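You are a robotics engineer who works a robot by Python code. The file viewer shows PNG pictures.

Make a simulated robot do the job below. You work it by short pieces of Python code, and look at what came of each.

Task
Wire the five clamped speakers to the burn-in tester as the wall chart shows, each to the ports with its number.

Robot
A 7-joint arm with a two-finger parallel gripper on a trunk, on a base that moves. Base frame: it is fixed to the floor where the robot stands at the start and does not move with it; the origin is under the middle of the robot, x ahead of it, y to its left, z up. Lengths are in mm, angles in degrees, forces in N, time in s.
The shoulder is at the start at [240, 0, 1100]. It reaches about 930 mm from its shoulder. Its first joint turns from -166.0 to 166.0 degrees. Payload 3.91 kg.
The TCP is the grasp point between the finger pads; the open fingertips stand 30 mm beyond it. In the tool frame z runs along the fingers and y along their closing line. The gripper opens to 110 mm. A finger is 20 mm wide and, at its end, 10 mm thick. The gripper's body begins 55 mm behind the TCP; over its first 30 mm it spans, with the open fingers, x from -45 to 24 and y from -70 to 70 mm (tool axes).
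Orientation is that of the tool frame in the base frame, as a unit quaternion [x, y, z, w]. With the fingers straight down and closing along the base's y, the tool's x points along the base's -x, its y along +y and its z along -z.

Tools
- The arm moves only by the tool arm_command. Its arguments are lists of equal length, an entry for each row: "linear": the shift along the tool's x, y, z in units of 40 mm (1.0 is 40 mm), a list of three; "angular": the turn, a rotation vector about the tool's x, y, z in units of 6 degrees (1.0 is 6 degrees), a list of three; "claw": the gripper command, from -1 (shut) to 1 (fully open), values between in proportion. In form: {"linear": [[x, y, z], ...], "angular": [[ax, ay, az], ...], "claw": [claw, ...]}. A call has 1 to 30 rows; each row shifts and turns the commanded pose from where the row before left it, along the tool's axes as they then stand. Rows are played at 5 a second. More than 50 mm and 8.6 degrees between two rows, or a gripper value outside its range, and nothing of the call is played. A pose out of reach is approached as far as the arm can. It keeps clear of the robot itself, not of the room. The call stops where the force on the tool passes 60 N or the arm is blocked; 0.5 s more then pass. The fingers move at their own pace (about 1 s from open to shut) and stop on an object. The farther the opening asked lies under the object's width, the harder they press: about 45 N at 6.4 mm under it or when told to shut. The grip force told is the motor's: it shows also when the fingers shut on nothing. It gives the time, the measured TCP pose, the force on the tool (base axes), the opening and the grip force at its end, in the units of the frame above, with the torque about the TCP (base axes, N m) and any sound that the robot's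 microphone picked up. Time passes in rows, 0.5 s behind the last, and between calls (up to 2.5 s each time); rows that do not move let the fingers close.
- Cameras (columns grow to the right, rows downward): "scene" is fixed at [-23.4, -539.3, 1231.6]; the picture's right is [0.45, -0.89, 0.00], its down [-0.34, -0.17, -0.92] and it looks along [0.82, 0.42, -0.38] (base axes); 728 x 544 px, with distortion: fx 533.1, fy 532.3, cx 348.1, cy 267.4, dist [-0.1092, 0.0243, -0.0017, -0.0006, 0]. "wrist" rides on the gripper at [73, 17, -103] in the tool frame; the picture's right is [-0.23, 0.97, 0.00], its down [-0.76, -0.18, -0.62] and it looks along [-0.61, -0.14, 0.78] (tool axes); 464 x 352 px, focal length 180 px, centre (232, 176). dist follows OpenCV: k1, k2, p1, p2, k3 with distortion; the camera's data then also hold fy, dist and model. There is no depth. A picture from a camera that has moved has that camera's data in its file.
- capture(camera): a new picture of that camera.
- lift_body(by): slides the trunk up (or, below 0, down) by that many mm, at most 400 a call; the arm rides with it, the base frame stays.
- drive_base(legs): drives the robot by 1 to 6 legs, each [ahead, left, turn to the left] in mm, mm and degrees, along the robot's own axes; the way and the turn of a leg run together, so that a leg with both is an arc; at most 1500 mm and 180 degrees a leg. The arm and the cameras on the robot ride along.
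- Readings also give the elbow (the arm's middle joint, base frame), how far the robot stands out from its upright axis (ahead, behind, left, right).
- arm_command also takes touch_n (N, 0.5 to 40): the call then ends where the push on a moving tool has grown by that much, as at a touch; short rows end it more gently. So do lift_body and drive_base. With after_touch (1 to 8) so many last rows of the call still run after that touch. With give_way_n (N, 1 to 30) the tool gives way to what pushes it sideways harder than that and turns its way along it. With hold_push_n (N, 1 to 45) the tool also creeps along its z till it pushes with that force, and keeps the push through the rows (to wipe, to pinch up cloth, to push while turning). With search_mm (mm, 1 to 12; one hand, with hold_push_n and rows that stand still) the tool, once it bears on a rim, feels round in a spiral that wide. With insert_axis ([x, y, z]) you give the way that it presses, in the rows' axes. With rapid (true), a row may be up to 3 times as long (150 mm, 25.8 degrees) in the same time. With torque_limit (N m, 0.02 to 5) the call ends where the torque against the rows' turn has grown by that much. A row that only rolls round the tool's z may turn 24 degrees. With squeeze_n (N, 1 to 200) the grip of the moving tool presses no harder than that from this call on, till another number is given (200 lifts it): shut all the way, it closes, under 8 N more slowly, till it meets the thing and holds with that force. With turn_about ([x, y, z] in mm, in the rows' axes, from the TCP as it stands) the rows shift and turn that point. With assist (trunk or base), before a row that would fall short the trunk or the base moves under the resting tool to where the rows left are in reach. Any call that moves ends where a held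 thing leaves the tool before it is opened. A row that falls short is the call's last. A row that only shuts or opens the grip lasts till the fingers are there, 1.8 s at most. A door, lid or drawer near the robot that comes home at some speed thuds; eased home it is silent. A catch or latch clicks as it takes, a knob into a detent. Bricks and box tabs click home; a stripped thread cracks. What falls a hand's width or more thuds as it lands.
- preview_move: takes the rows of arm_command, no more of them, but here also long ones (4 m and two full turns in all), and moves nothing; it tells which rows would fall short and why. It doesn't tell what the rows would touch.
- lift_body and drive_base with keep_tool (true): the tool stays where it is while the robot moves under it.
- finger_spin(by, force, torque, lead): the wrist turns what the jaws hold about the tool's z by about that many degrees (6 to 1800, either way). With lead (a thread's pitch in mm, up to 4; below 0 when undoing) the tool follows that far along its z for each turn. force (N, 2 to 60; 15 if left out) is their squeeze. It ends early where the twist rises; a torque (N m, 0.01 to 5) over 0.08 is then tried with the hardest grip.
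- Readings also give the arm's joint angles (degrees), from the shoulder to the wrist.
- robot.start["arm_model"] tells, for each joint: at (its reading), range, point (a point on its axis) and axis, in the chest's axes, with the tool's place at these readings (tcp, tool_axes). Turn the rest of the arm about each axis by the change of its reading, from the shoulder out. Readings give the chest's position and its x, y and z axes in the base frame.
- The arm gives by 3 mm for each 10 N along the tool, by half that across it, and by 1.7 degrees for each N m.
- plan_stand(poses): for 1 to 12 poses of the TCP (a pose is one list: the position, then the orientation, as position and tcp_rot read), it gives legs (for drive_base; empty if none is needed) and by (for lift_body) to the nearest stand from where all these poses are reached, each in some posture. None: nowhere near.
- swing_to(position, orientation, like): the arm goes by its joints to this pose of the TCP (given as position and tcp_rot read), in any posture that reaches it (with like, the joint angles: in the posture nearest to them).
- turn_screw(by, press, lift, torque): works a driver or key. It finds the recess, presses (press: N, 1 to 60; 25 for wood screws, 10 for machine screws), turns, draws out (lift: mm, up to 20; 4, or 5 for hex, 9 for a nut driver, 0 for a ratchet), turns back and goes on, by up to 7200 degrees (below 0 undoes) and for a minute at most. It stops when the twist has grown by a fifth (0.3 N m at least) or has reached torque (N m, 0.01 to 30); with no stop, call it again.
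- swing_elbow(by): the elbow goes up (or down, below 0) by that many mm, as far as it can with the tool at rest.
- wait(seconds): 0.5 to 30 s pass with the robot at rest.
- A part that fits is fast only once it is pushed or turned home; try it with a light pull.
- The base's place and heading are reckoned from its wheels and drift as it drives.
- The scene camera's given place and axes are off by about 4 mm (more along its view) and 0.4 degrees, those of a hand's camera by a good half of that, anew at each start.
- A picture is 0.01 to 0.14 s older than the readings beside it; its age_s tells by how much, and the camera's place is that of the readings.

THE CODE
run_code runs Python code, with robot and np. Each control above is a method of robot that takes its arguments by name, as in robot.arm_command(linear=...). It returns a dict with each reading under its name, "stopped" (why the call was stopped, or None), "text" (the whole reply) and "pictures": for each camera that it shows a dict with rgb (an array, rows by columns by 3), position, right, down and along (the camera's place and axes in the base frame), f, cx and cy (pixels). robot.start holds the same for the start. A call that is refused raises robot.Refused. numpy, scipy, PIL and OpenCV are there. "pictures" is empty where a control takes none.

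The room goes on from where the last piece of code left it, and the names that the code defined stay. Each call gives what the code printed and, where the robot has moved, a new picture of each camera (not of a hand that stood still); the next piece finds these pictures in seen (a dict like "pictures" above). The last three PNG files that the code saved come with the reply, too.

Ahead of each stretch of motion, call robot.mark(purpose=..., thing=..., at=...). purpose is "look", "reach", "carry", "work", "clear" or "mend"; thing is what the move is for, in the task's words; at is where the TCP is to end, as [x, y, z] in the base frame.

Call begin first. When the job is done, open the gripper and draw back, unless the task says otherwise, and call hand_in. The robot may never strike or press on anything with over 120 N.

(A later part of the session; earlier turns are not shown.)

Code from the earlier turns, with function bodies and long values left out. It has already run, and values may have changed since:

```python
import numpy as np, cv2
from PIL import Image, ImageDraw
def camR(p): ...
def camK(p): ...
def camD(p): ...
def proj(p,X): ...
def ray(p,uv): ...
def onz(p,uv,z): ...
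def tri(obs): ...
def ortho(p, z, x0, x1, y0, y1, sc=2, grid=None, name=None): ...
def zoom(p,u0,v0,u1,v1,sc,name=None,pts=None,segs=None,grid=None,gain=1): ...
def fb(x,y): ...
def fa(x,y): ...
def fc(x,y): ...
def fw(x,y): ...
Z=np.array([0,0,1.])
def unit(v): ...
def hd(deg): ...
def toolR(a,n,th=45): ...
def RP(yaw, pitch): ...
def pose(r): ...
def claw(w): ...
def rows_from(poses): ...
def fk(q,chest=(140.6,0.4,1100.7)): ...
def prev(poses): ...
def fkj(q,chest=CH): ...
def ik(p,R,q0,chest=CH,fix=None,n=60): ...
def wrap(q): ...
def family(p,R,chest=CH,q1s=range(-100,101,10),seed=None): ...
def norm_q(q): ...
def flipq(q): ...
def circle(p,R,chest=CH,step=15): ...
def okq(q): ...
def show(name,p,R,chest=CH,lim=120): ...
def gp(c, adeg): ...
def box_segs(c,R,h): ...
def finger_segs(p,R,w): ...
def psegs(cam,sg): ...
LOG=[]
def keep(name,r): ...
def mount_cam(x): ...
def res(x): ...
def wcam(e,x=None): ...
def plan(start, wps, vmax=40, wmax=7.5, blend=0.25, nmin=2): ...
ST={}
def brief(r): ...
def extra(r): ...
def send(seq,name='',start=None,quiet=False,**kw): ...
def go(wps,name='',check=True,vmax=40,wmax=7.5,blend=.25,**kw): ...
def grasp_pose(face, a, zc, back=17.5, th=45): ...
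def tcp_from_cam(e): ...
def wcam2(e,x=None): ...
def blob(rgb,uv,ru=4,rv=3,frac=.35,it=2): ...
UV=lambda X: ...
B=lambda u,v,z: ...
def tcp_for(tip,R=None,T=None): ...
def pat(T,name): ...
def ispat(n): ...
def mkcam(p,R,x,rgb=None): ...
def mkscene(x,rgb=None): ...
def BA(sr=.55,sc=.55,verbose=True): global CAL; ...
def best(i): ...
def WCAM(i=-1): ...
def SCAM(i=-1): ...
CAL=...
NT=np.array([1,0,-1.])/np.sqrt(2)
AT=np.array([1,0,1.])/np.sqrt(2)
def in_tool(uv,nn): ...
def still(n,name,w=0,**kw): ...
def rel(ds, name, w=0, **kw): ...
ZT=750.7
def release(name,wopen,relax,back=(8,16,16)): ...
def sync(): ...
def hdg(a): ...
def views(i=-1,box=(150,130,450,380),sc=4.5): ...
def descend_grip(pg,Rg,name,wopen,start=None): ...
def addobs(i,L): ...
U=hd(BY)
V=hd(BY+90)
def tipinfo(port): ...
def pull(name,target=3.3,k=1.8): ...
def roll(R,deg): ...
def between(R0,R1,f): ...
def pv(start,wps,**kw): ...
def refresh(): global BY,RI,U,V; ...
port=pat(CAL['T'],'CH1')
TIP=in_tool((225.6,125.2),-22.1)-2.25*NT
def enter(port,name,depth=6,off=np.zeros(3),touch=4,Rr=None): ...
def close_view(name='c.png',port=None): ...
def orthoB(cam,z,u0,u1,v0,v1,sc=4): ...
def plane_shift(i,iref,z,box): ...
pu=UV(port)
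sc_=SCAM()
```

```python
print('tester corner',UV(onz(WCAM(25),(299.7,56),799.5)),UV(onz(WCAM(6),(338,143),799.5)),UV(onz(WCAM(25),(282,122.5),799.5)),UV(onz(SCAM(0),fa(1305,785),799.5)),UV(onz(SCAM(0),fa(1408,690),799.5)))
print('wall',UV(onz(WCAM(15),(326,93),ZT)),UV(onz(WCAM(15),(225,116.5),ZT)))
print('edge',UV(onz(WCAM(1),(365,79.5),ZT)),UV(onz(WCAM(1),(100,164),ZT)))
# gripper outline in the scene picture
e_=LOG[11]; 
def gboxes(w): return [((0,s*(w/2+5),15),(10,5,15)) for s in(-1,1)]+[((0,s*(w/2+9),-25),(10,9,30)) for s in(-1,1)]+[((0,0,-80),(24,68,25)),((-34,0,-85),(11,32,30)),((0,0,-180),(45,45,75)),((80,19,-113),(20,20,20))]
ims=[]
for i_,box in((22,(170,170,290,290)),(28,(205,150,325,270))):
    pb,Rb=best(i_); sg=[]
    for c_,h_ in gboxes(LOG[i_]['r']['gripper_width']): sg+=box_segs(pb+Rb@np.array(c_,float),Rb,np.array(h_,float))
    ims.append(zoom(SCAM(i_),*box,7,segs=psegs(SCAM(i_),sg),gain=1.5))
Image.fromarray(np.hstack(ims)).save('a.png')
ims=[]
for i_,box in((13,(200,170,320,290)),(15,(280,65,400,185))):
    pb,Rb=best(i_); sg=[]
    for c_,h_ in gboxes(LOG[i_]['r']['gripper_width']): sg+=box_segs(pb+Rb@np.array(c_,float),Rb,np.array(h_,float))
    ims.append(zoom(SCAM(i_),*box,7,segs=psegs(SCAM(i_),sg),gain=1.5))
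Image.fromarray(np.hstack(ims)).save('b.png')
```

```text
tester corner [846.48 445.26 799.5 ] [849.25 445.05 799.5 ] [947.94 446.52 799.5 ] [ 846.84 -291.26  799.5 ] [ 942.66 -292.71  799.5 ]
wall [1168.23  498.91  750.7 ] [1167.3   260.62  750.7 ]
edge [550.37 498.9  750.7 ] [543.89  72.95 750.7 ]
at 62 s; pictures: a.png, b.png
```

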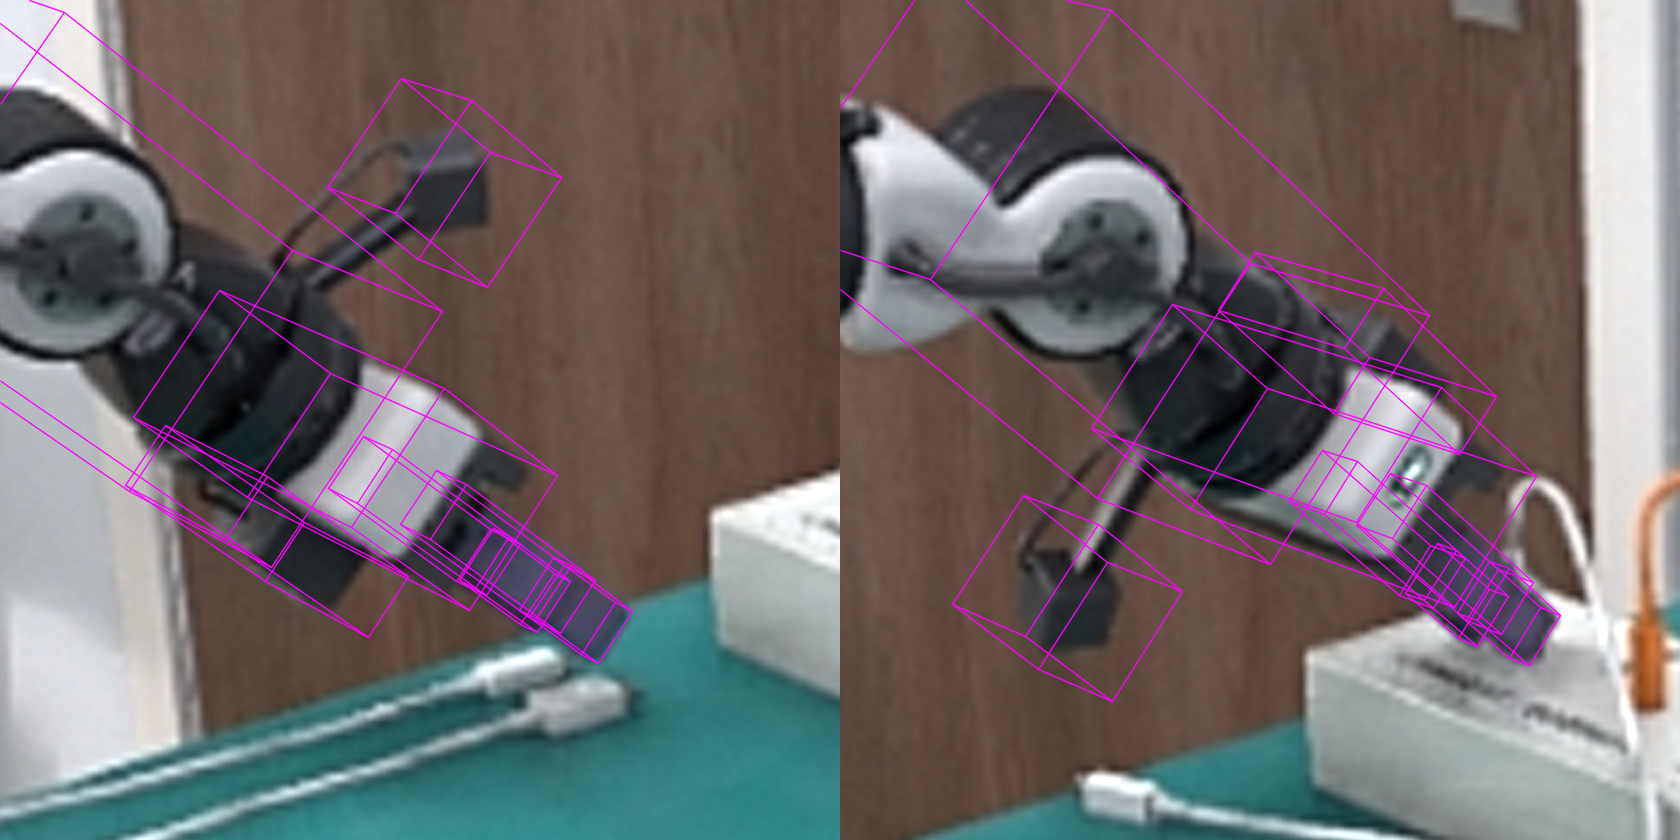

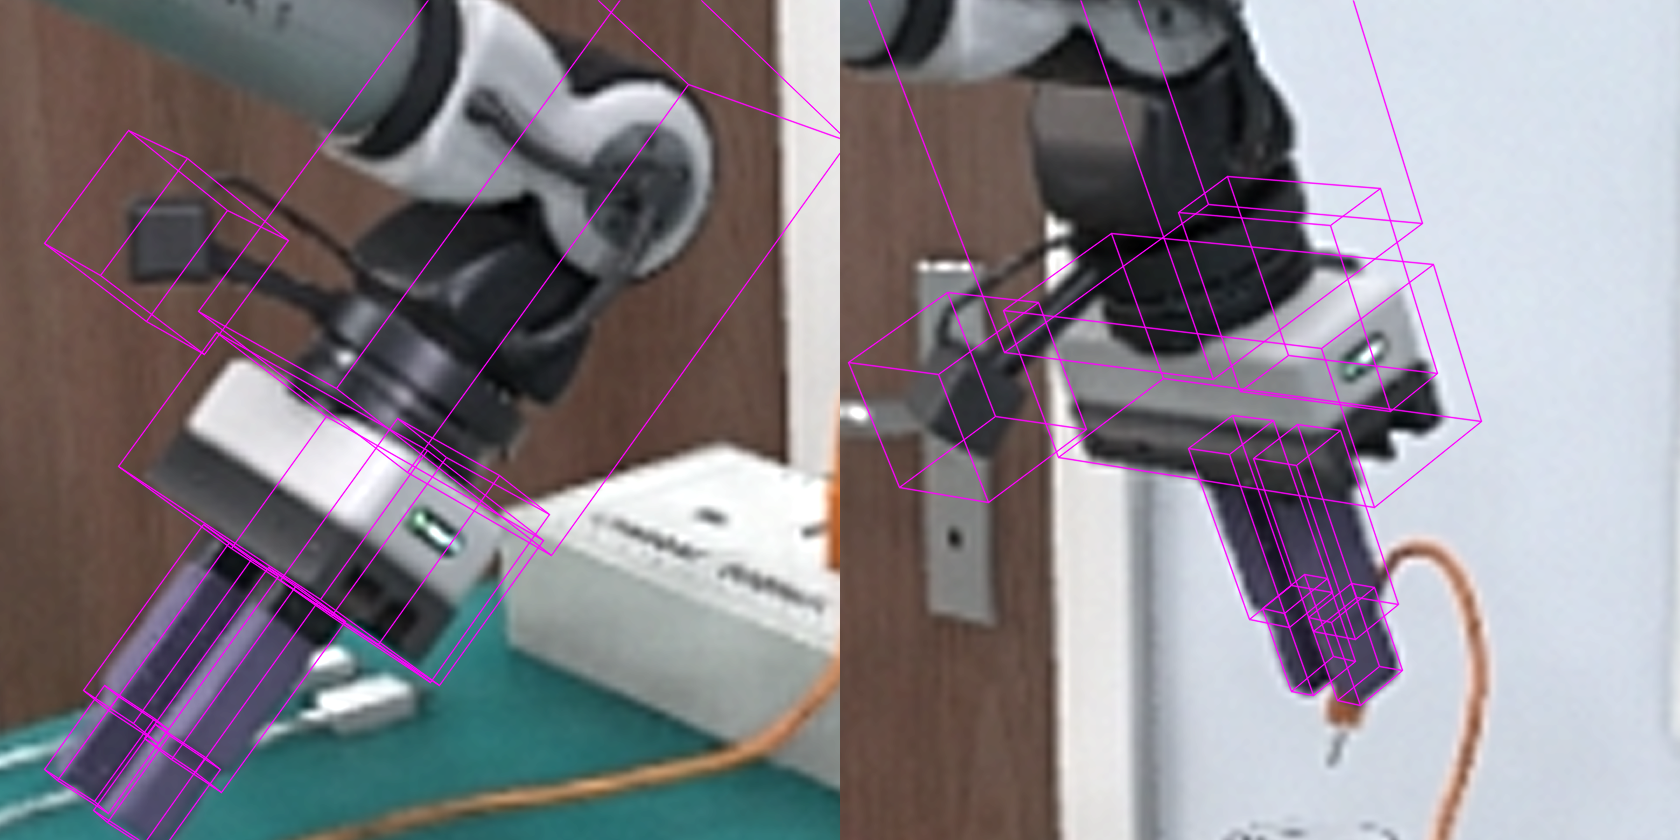

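```python
lib7=r'''
def gboxes(w): return [((0,s*(w/2+5),15),(10,5,15)) for s in(-1,1)]+[((0,s*(w/2+9),-25),(10,9,30)) for s in(-1,1)]+[((0,0,-80),(24,60,25)),((-34,0,-80),(11,25,25)),((0,0,-180),(42,42,75)),((80,19,-113),(18,18,18))]
GN=['tipL','tipR','finL','finR','body','lug','wrist','cam']
def gpts(w):
    out=[];lab=[]
    for k,(c,h) in enumerate(gboxes(w)):
        g=[np.linspace(-x,x,max(2,int(x/4)+1)) for x in h]; P=np.stack(np.meshgrid(*g),-1).reshape(-1,3)
        P=P[(np.abs(np.abs(P)-h)<1e-6).any(1)]
        if GN[k]=='wrist': P[:,:2]*=(42/np.maximum(np.linalg.norm(P[:,:2],axis=1),42))[:,None]
        out.append(P+c); lab+=[GN[k]]*len(P)
    return np.vstack(out),np.array(lab)
DONE=[]
def clear(p,R,w,table=False):
    P,lab=gpts(w); W=P@R.T+p; Q=np.c_[W@U,W@V,W[:,2]]
    def bx(lo,hi): 
        d=np.maximum(np.array(lo)-Q,Q-np.array(hi)); return np.linalg.norm(np.maximum(d,0),axis=1)+np.minimum(d.max(1),0)
    def cy(u,v,r,z):
        d=np.c_[np.hypot(Q[:,0]-u,Q[:,1]-v)-r,Q[:,2]-z]; return np.linalg.norm(np.maximum(d,0),axis=1)+np.minimum(d.max(1),0)
    ds={'tester':bx((846,-293,700),(948,446,799.8)),'wall':1167-Q[:,0]}
    if table: ds['table']=Q[:,2]-ZT
    for k in range(5):
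        c=UV((pat(CAL['T'],'UC%d'%(k+1))+pat(CAL['T'],'AX%d'%(k+1)))/2); ds['spk%d'%(k+1)]=np.minimum(cy(c[0]-4,c[1],31,925),cy(c[0]-4,c[1],40,820))
    for n in DONE:
        c=UV(pat(CAL['T'],n)); hv={'CH':8.5,'SG':5.5,'UC':6.3,'AX':5.5}[n[:2]]; ds[n]=bx((c[0]-5.5,c[1]-hv,c[2]),(c[0]+5.5,c[1]+hv,c[2]+38))
    k=min(ds,key=lambda k:ds[k].min()); return round(float(ds[k].min()),1),k,lab[ds[k].argmin()]
def pathclear(start,wps,**kw):
    seq=plan(start,wps,**kw); cs=[clear(p,R,max(w,12)) for p,R,w in seq]; k=int(np.argmin([c[0] for c in cs])); return len(seq),k,cs[k]
'''
open('lib7.py','w').write(lib7); exec(lib7); DONE=['SG1','AX1','CH1']
t_=onz(sc_,(240,263.7),ZT+6.2); b_=onz(sc_,(249.3,265),ZT+6.2); print(UV(t_),UV(b_),hdg(t_-b_))
cen=(t_+b_)/2
for h_ in (72,82,92,100):
    print(h_,[(th,clear(*grasp_pose(cen+hd(h_)*13,hd(h_),ZT,th=th),24)) for th in (30,38,45)])
```

```text
[779.56 479.43 756.9 ] [790.54 457.33 756.9 ] 97.71302536666904
72 [(30, (17.5, 'tester', np.str_('body'))), (38, (9.3, 'tester', np.str_('body'))), (45, (1.1, 'tester', np.str_('body')))]
82 [(30, (17.5, 'tester', np.str_('body'))), (38, (9.3, 'tester', np.str_('body'))), (45, (1.1, 'tester', np.str_('body')))]
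92 [(30, (12.4, 'tester', np.str_('lug'))), (38, (6.6, 'tester', np.str_('lug'))), (45, (1.1, 'tester', np.str_('body')))]
100 [(30, (7.3, 'tester', np.str_('lug'))), (38, (-1.5, 'tester', np.str_('lug'))), (45, (-6.7, 'tester', np.str_('lug')))]
at 62 s; pictures: none, as the robot has not moved
```

```python
r=release('big USB plug in CHARGE 1',25,1.0,back=(8,16,12))
a=hd(92); pg,Rg=grasp_pose(cen+a*13,a,ZT,th=33)
wps=[(B(805,420,880),between(ST['cur'][1],Rg,.4),26),(pg+Z*32,Rg,26)]
print(pathclear(ST['cur'],wps))
robot.mark(purpose='reach',thing='white lead for speaker 1, small USB plug',at=pg.round(1).tolist())
r=go(wps,'nearW1C',wmax=8.2)
views(); c=WCAM(); zoom(c,195,100,295,200,10,'c.png',grid=5);
```

```text
release t 64.1 p [926.3, 100.7, 860.7] F [0.1, 0.8, 0.0] T [-0.01, 0.02, 0.01] w 24.4 gf 0 q [-58, 82, 96, 85, -72, -40, -15] stop None | joints allow a turn about the tool's z of: [190.0, -180.0]
(16, 0, (21.8, 'CH1', np.str_('tipL')))
nearW1C 15 rows t 67.5 p [892.1, 176.4, 812.7] F [0.6, 0.0, -0.2] T [-0.01, -0.01, 0.03] w 25.3 gf 0 q [-30, 92, 118, 56, -79, -83, 60] stop None | joints allow a turn about the tool's z of: [110.0, -230.0]
    err [-2.1  -3.16 -0.61] [-0.13 -0.15 -0.35]
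at 67 s; pictures: scene, wrist, a.png, b.png, c.png
```

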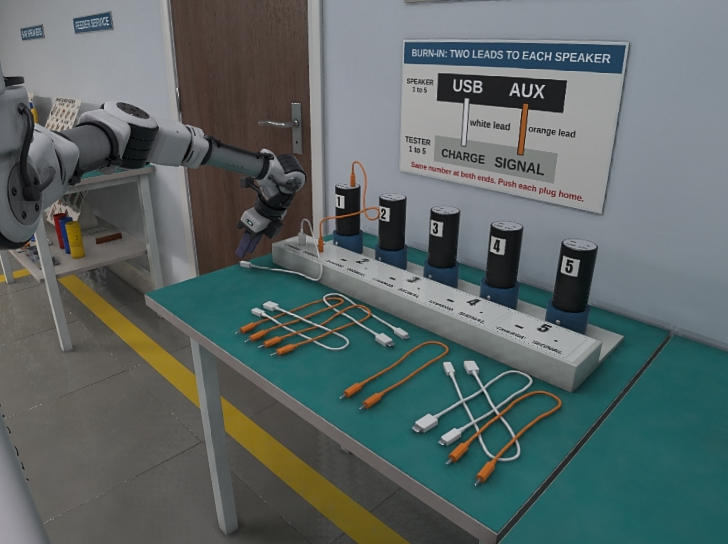

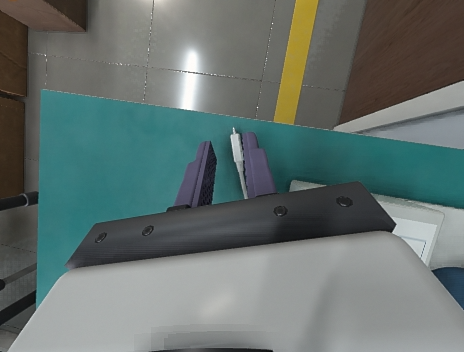

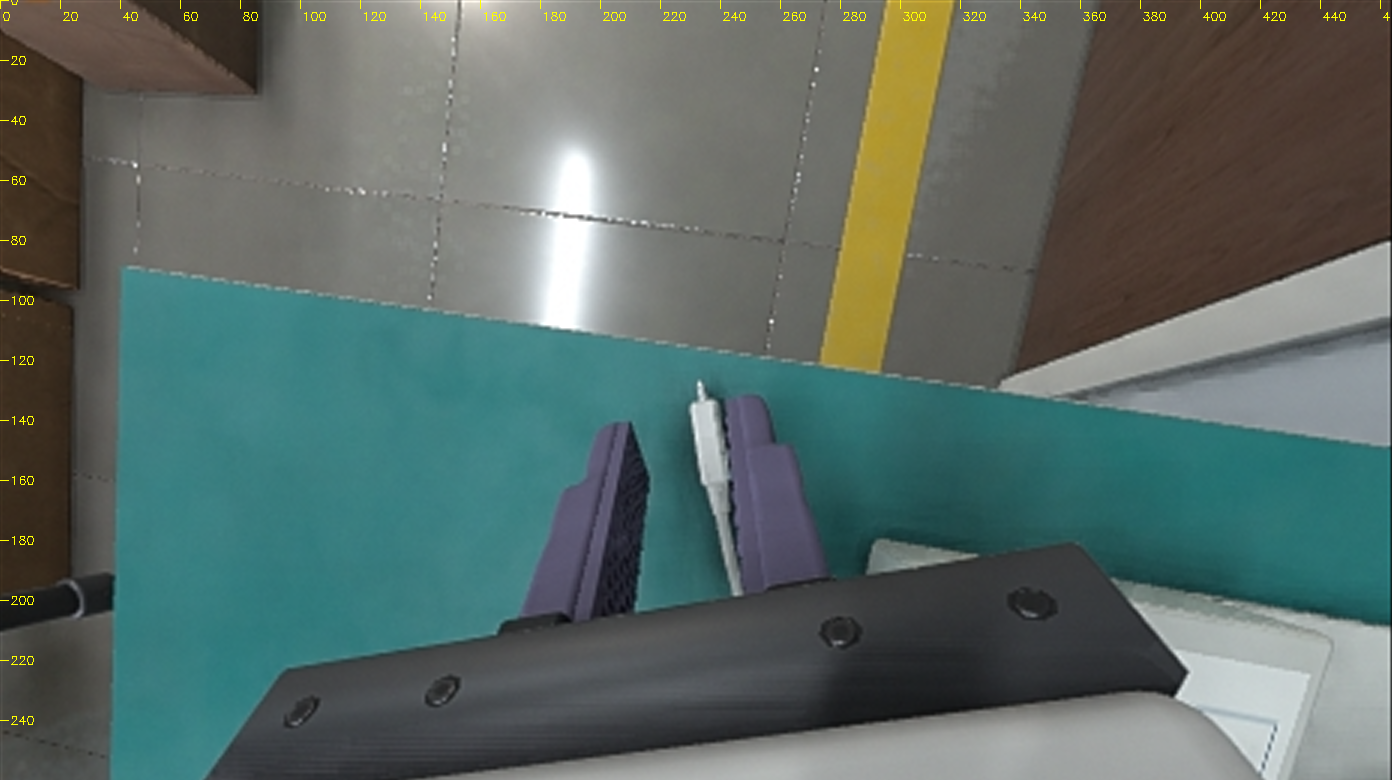

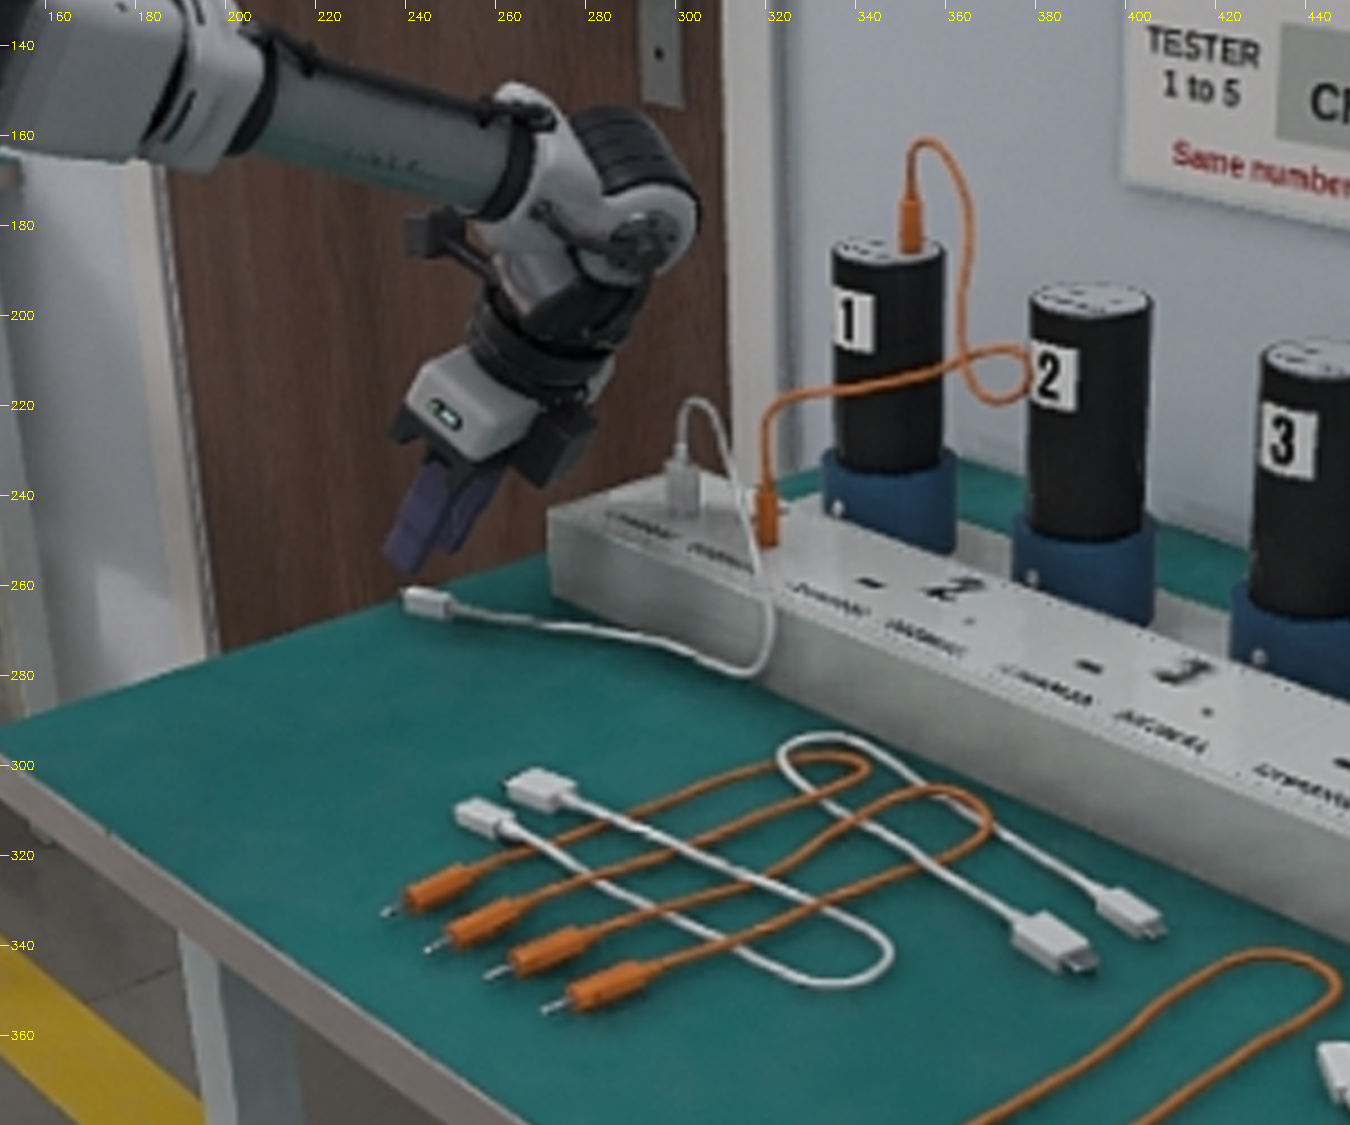

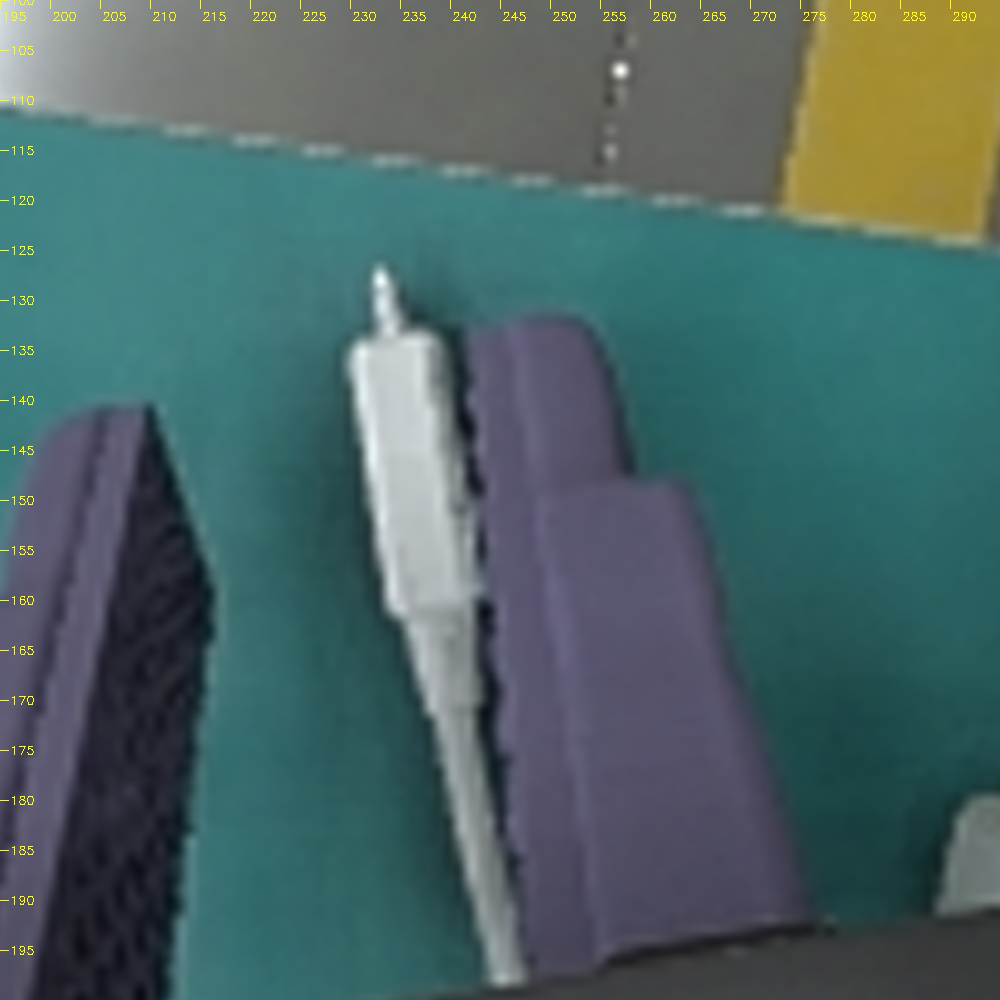

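```python
P=[onz(c,uv,ZT+12) for uv in[(230,134.3),(238.8,132.9),(233.7,161.5),(242.6,160.3)]]; f_=(P[0]+P[1])/2; b_=(P[2]+P[3])/2; print(f_,b_,hdg(f_-b_),np.linalg.norm(P[0]-P[1]),np.linalg.norm(f_-b_))
a=unit((f_-b_)*[1,1,0]); pg,Rg=grasp_pose(f_,a,ZT,back=15,th=33); y=Rg[:,1]; print(y)
w=26; p_c=pg+y*(4.1-w/2)   # pad of the tester-side finger on the plug's face
pb,Rb=best(-1)
pts=[(3,22),(2.5,14),(2.2,9.5),(0,9.5),(-2.5,11),(-5,12.2),(-8,12.8),(-11,13),(-12.5,14)]
seq=[(p_c+y*dy+Z*dz,Rg,w) for dy,dz in pts]
print([clear(p,R,w)[0] for p,R,w in seq])
robot.mark(purpose='work',thing='tip the small USB plug flat so it can be gripped across its width',at=seq[-1][0].round(1).tolist())
r=send(seq,'tipW1C',start=(pb,Rb,w))
c=WCAM(); zoom(c,195,100,295,200,10,'c.png',grid=5); zoom(LOG[-1]['s'],215,225,285,285,14,'a.png',grid=10);
```

```text
[896.99 205.97 762.7 ] [896.37 179.4  762.7 ] 88.67418791351584 8.639711027263305 26.5846128908712
[ 1.   -0.02  0.  ]
[29.4, 24.5, 21.9, 23.6, 25.6, 26.8, 27.4, 27.7, 28.8]
tipW1C 9 rows t 69.5 p [874.4, 183.7, 794.3] F [0.1, -0.1, -0.5] T [-0.03, 0.0, -0.05] w 25.3 gf 0 q [-34, 92, 119, 63, -76, -81, 58] stop None | joints allow a turn about the tool's z of: [110.0, -270.0]
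    err [-0.66  0.18 -1.01] [ 0.13  0.   -0.11]
at 70 s; pictures: scene, wrist, c.png, a.png
```

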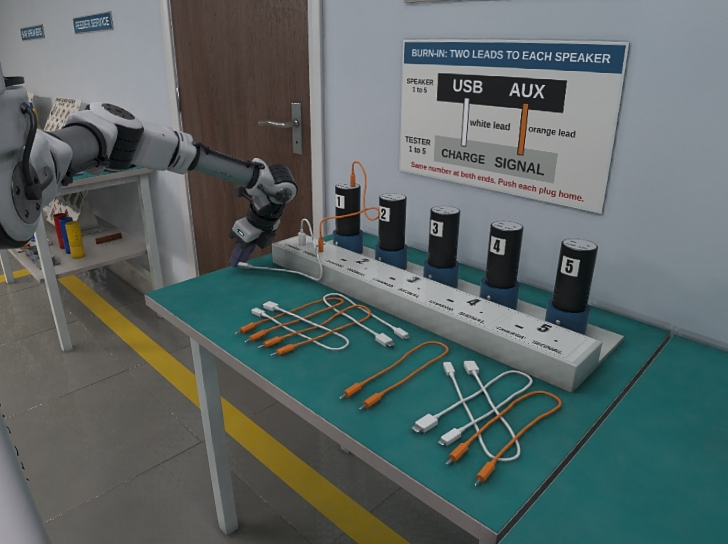

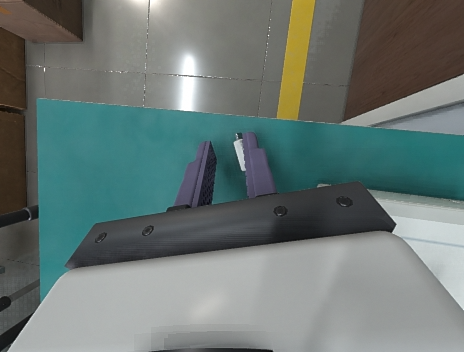

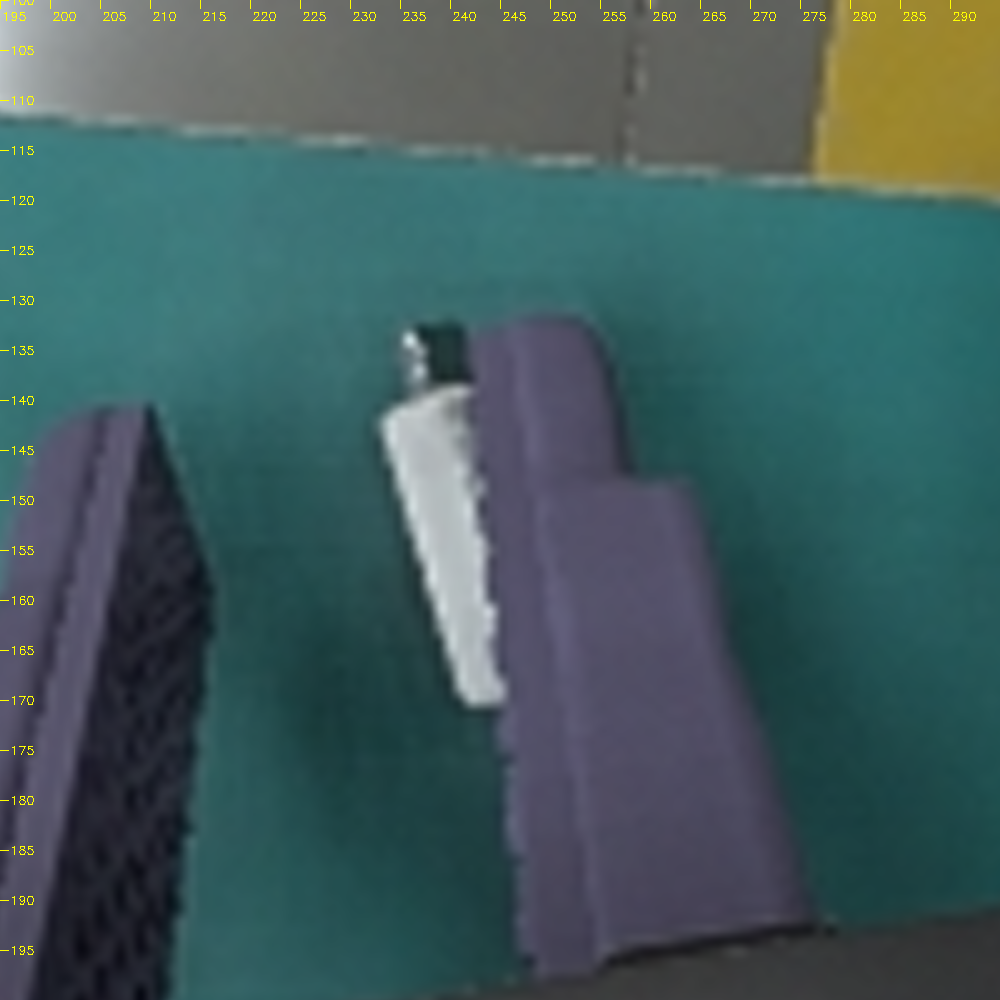

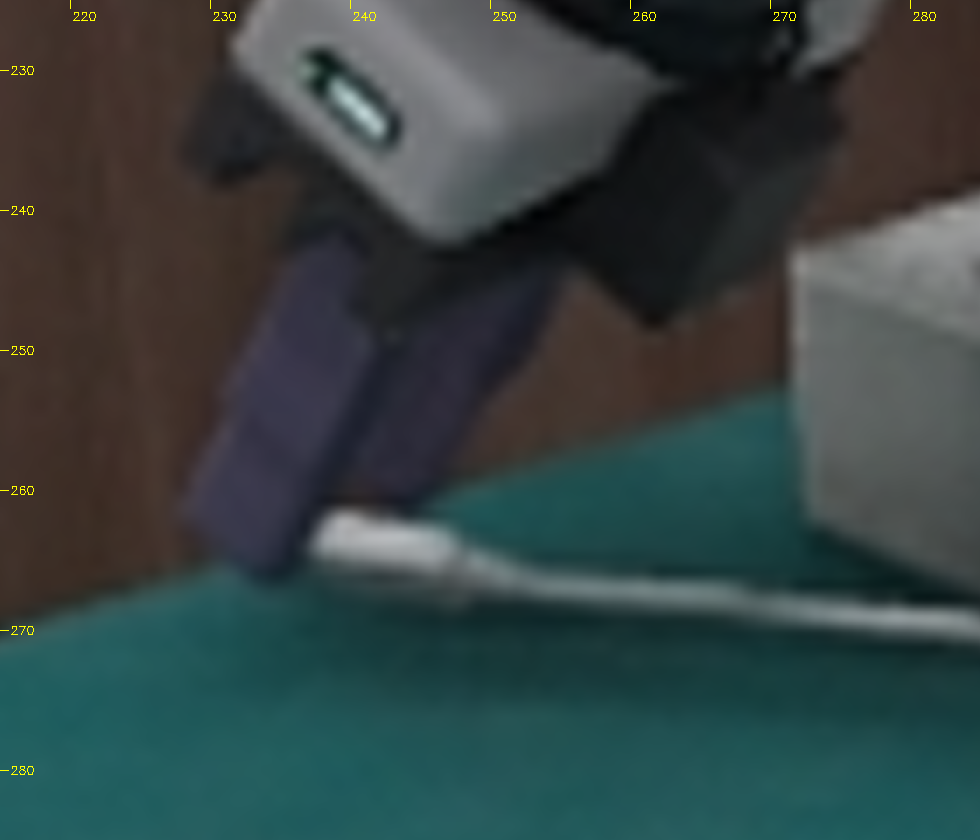

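```python
robot.mark(purpose='mend',thing='small USB plug left leaning; lift the fingertip over it',at=(p_c+y*-10+Z*19).round(1).tolist())
pb,Rb=best(-1)
r=send([(pb+Z*3+y*.5,Rg,w),(pb+Z*5.5+y*2,Rg,w),(pb+Z*6+y*3,Rg,w),(pb+Z*6+y*3,Rg,w)],'liftfinger',start=(pb,Rb,w))
c=WCAM(); zoom(c,195,100,295,200,10,'c.png',grid=5); zoom(LOG[-1]['s'],215,225,285,285,14,'a.png',grid=10);
```

```text
liftfinger 4 rows t 70.4 p [877.8, 184.8, 801.6] F [-0.1, 0.3, -0.2] T [-0.02, 0.02, 0.0] w 25.3 gf 0 q [-34, 93, 118, 62, -76, -82, 59] stop None | joints allow a turn about the tool's z of: [110.0, -240.0]
    err [-0.31  1.06  0.38] [ 0.13  0.   -0.11]
at 70 s; pictures: scene, wrist, c.png, a.png
```

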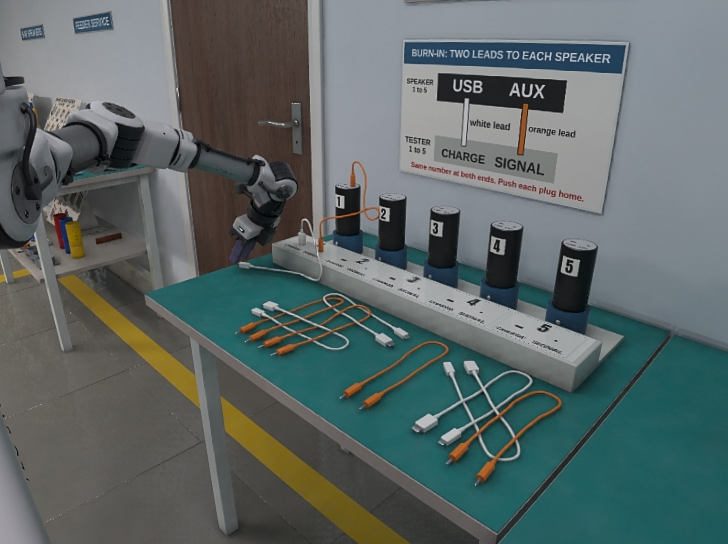

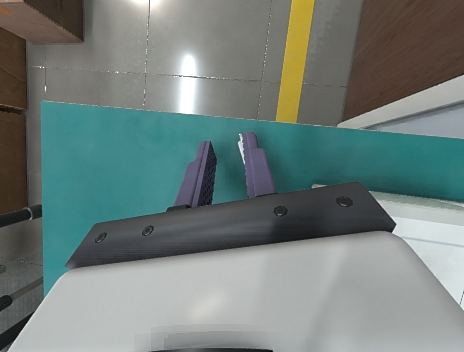

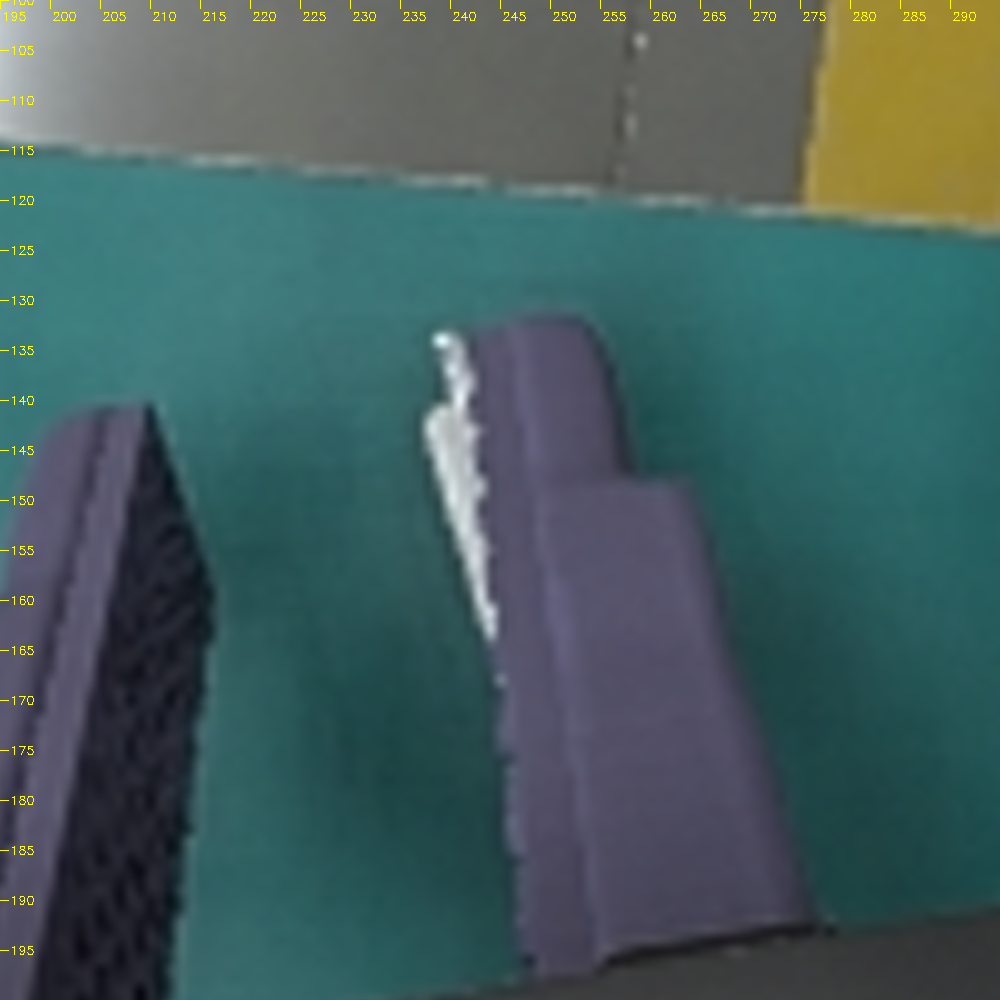

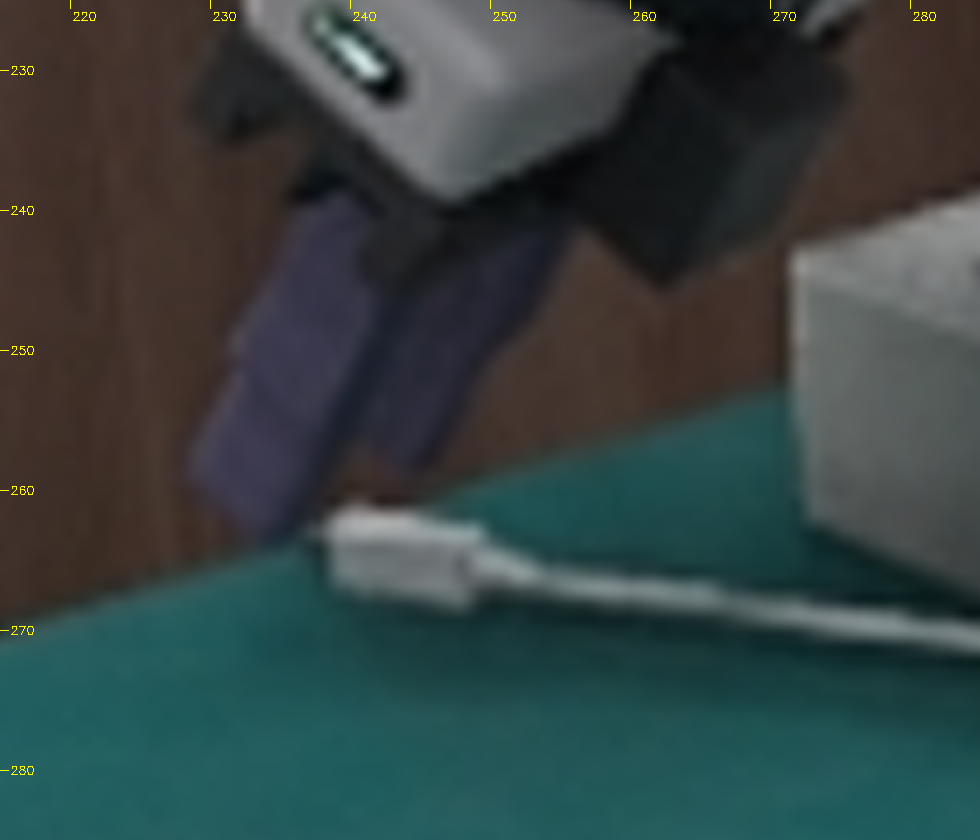

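```python
l1,l2,tp=onz(c,(237.4,141.5),ZT+12),onz(c,(244.3,164),ZT+12),onz(c,(239.3,133.3),ZT+10); a=unit((l1-l2)*[1,1,0]); print(l1,l2,tp,hdg(a))
a=hd((hdg(a)+92)/2); pg,Rg=grasp_pose(l1-unit(l1-l2)*15+a*15,a,ZT,back=15,th=33); y=Rg[:,1]
p_c=pg+y*(w/2)   # pad of the near finger on the plug's near face
pb,Rb=best(-1); print((pb-p_c)@y,(pb-p_c)[2])
pts=[(-15,19),(-7,16),(-3,11),(-1.5,10),(2,11),(6,12.5),(10,13),(13,14),(11,16)]
seq=[(p_c+y*dy+Z*dz,Rg,w) for dy,dz in pts]
print([clear(p,R,w)[0] for p,R,w in seq])
robot.mark(purpose='mend',thing='tip the small USB plug flat the other way',at=seq[-1][0].round(1).tolist())
r=send(seq,'tipW1C2',start=(pb,Rb,w))
c=WCAM(); zoom(c,195,100,295,200,10,'c.png',grid=5); zoom(LOG[-1]['s'],215,225,285,285,14,'a.png',grid=10);
```

```text
[885.58 205.11 762.7 ] [887.47 183.82 762.7 ] [888.69 212.13 760.7 ] 95.08393595631044
-22.505874927394032 19.666487952718853
[27.9, 21.4, 15.3, 13.9, 14.2, 15.6, 16.1, 16.7, 17.5]
tipW1C2 9 rows t 72.5 p [912.1, 182.4, 797.6] F [-0.3, 0.5, -0.1] T [-0.01, 0.0, -0.03] w 25.3 gf 0 q [-25, 88, 116, 42, -78, -83, 65] stop None | joints allow a turn about the tool's z of: [100.0, -240.0]
    err [ 0.75 -1.31  0.29] [-0.32  0.24  0.17]
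at 73 s; pictures: scene, wrist, c.png, a.png
```

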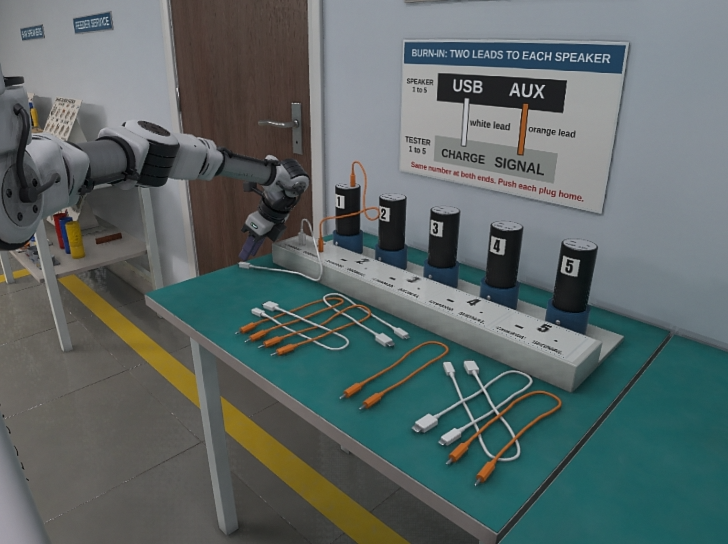

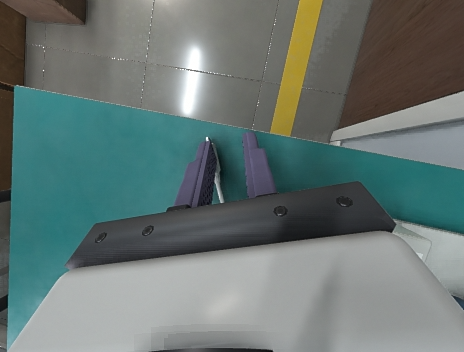

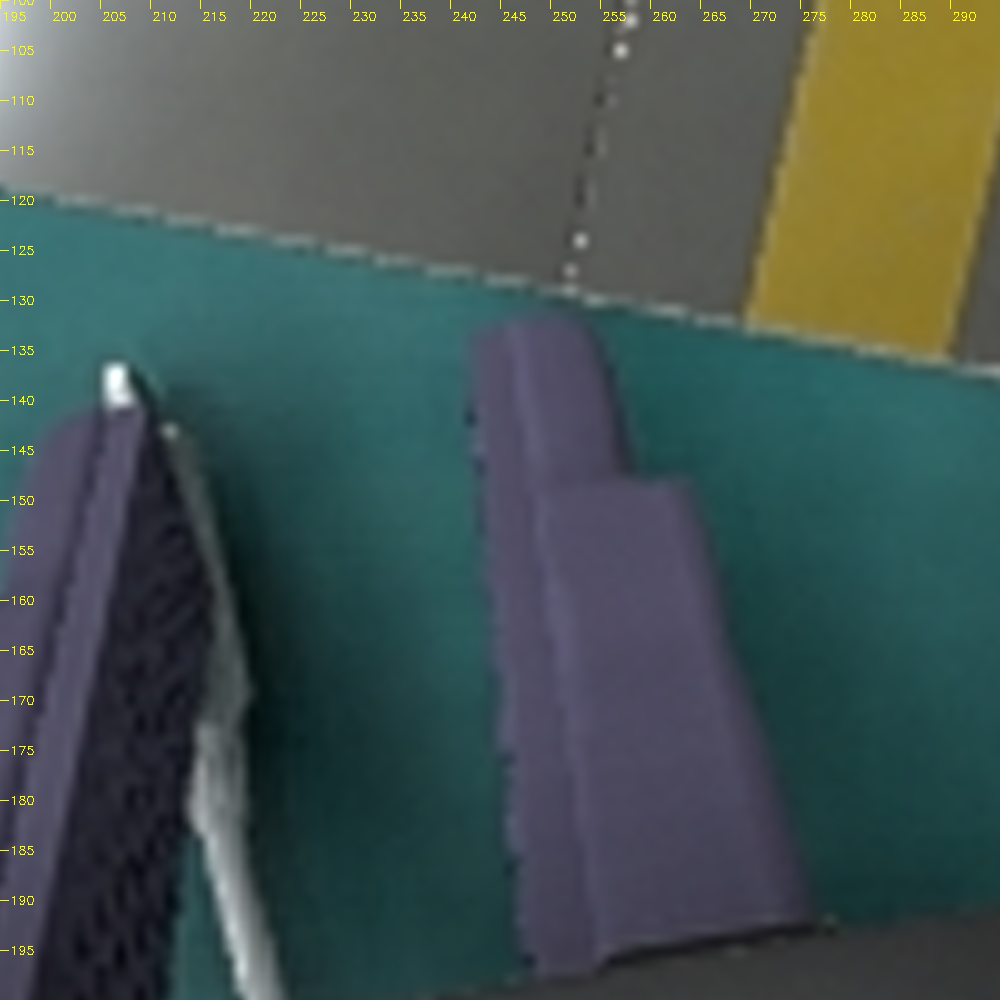

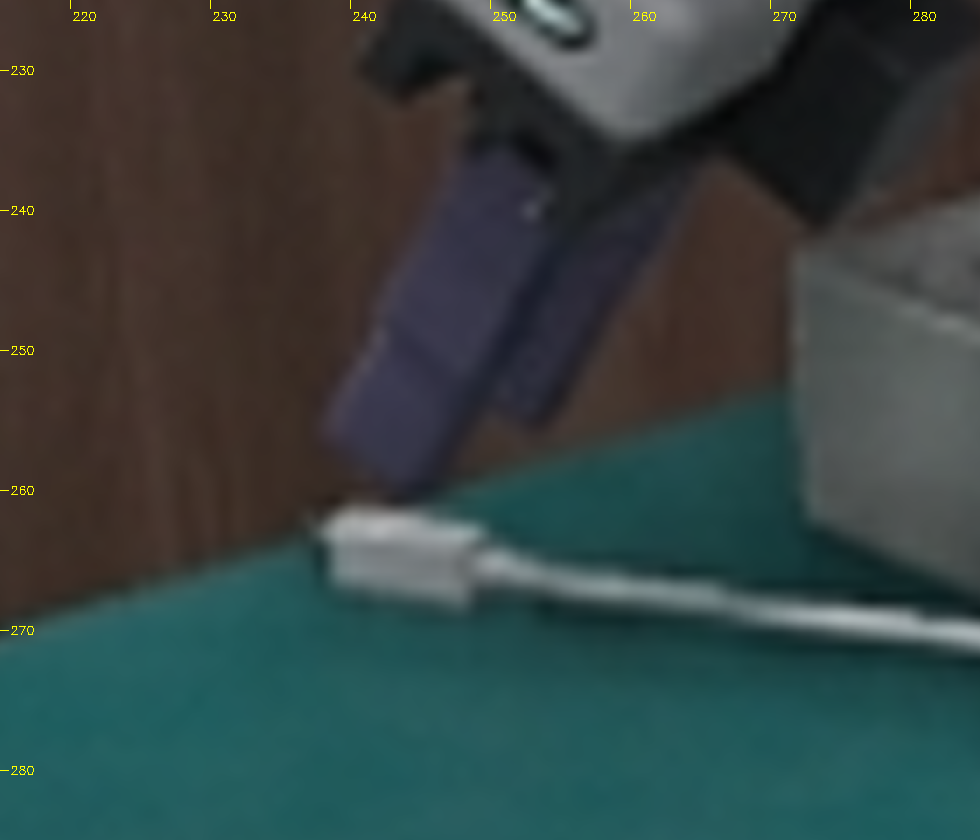

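```python
pb,Rb=best(-1); print((pb-p_c)@y,(pb-p_c)[2])
pts=[(13,15.2),(13.5,14.3),(13.5,13.6),(13.5,12.9),(13.5,12.2),(13.5,11.5),(13.5,10.8),(13.5,10.1),(13.5,9.4),(13.5,8.7)]
arc=np.cumsum([(1.5,-.7),(2.5,0),(3,-.4),(3,-1.0),(2.5,-1.4),(1.5,-1.2),(-1,4),(-8,4)],0)
seq=[(p_c+y*dy+Z*dz,Rg,w) for dy,dz in pts]; seq+=[(seq[-1][0]+y*dy+Z*dz,Rg,w) for dy,dz in arc]
print([clear(p+Z*3,R,w)[0] for p,R,w in seq],prev([(pb,Rb)]+[x[:2] for x in seq]))
robot.mark(purpose='mend',thing='roll the small USB plug flat under the fingertip',at=(seq[-1][0]+Z*3).round(1).tolist())
r=send(seq,'tipW1C3',start=(pb,Rb,w),touch_n=1.8,after_touch=8)
pb,Rb=best(-1); print((pb-p_c)@y,(pb-p_c)[2])
c=WCAM(); zoom(c,175,100,275,200,10,'c.png',grid=5); zoom(LOG[-1]['s'],215,225,285,285,14,'a.png',grid=10);
```

```text
12.472614953657029 16.118595304901305
[18.9, 18.4, 18.0, 17.6, 17.3, 16.9, 16.6, 16.2, 15.5, 14.8, 14.1, 14.1, 13.7, 12.7, 11.3, 10.1, 14.1, 17.0] every row is in reach
tipW1C3 18 rows t 76.7 p [917.4, 184.1, 795.6] F [-0.8, -0.1, 0.7] T [-0.01, 0.0, -0.02] w 25.3 gf 0 q [-24, 87, 116, 40, -76, -83, 66] stop None | joints allow a turn about the tool's z of: [100.0, -240.0] | a touch in row 7; it went on from row 11
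    err [-1.44 -0.08  2.29] [ 0.05 -0.12 -0.28]
17.01600040406374 14.448575374993197
at 77 s; pictures: scene, wrist, c.png, a.png
```

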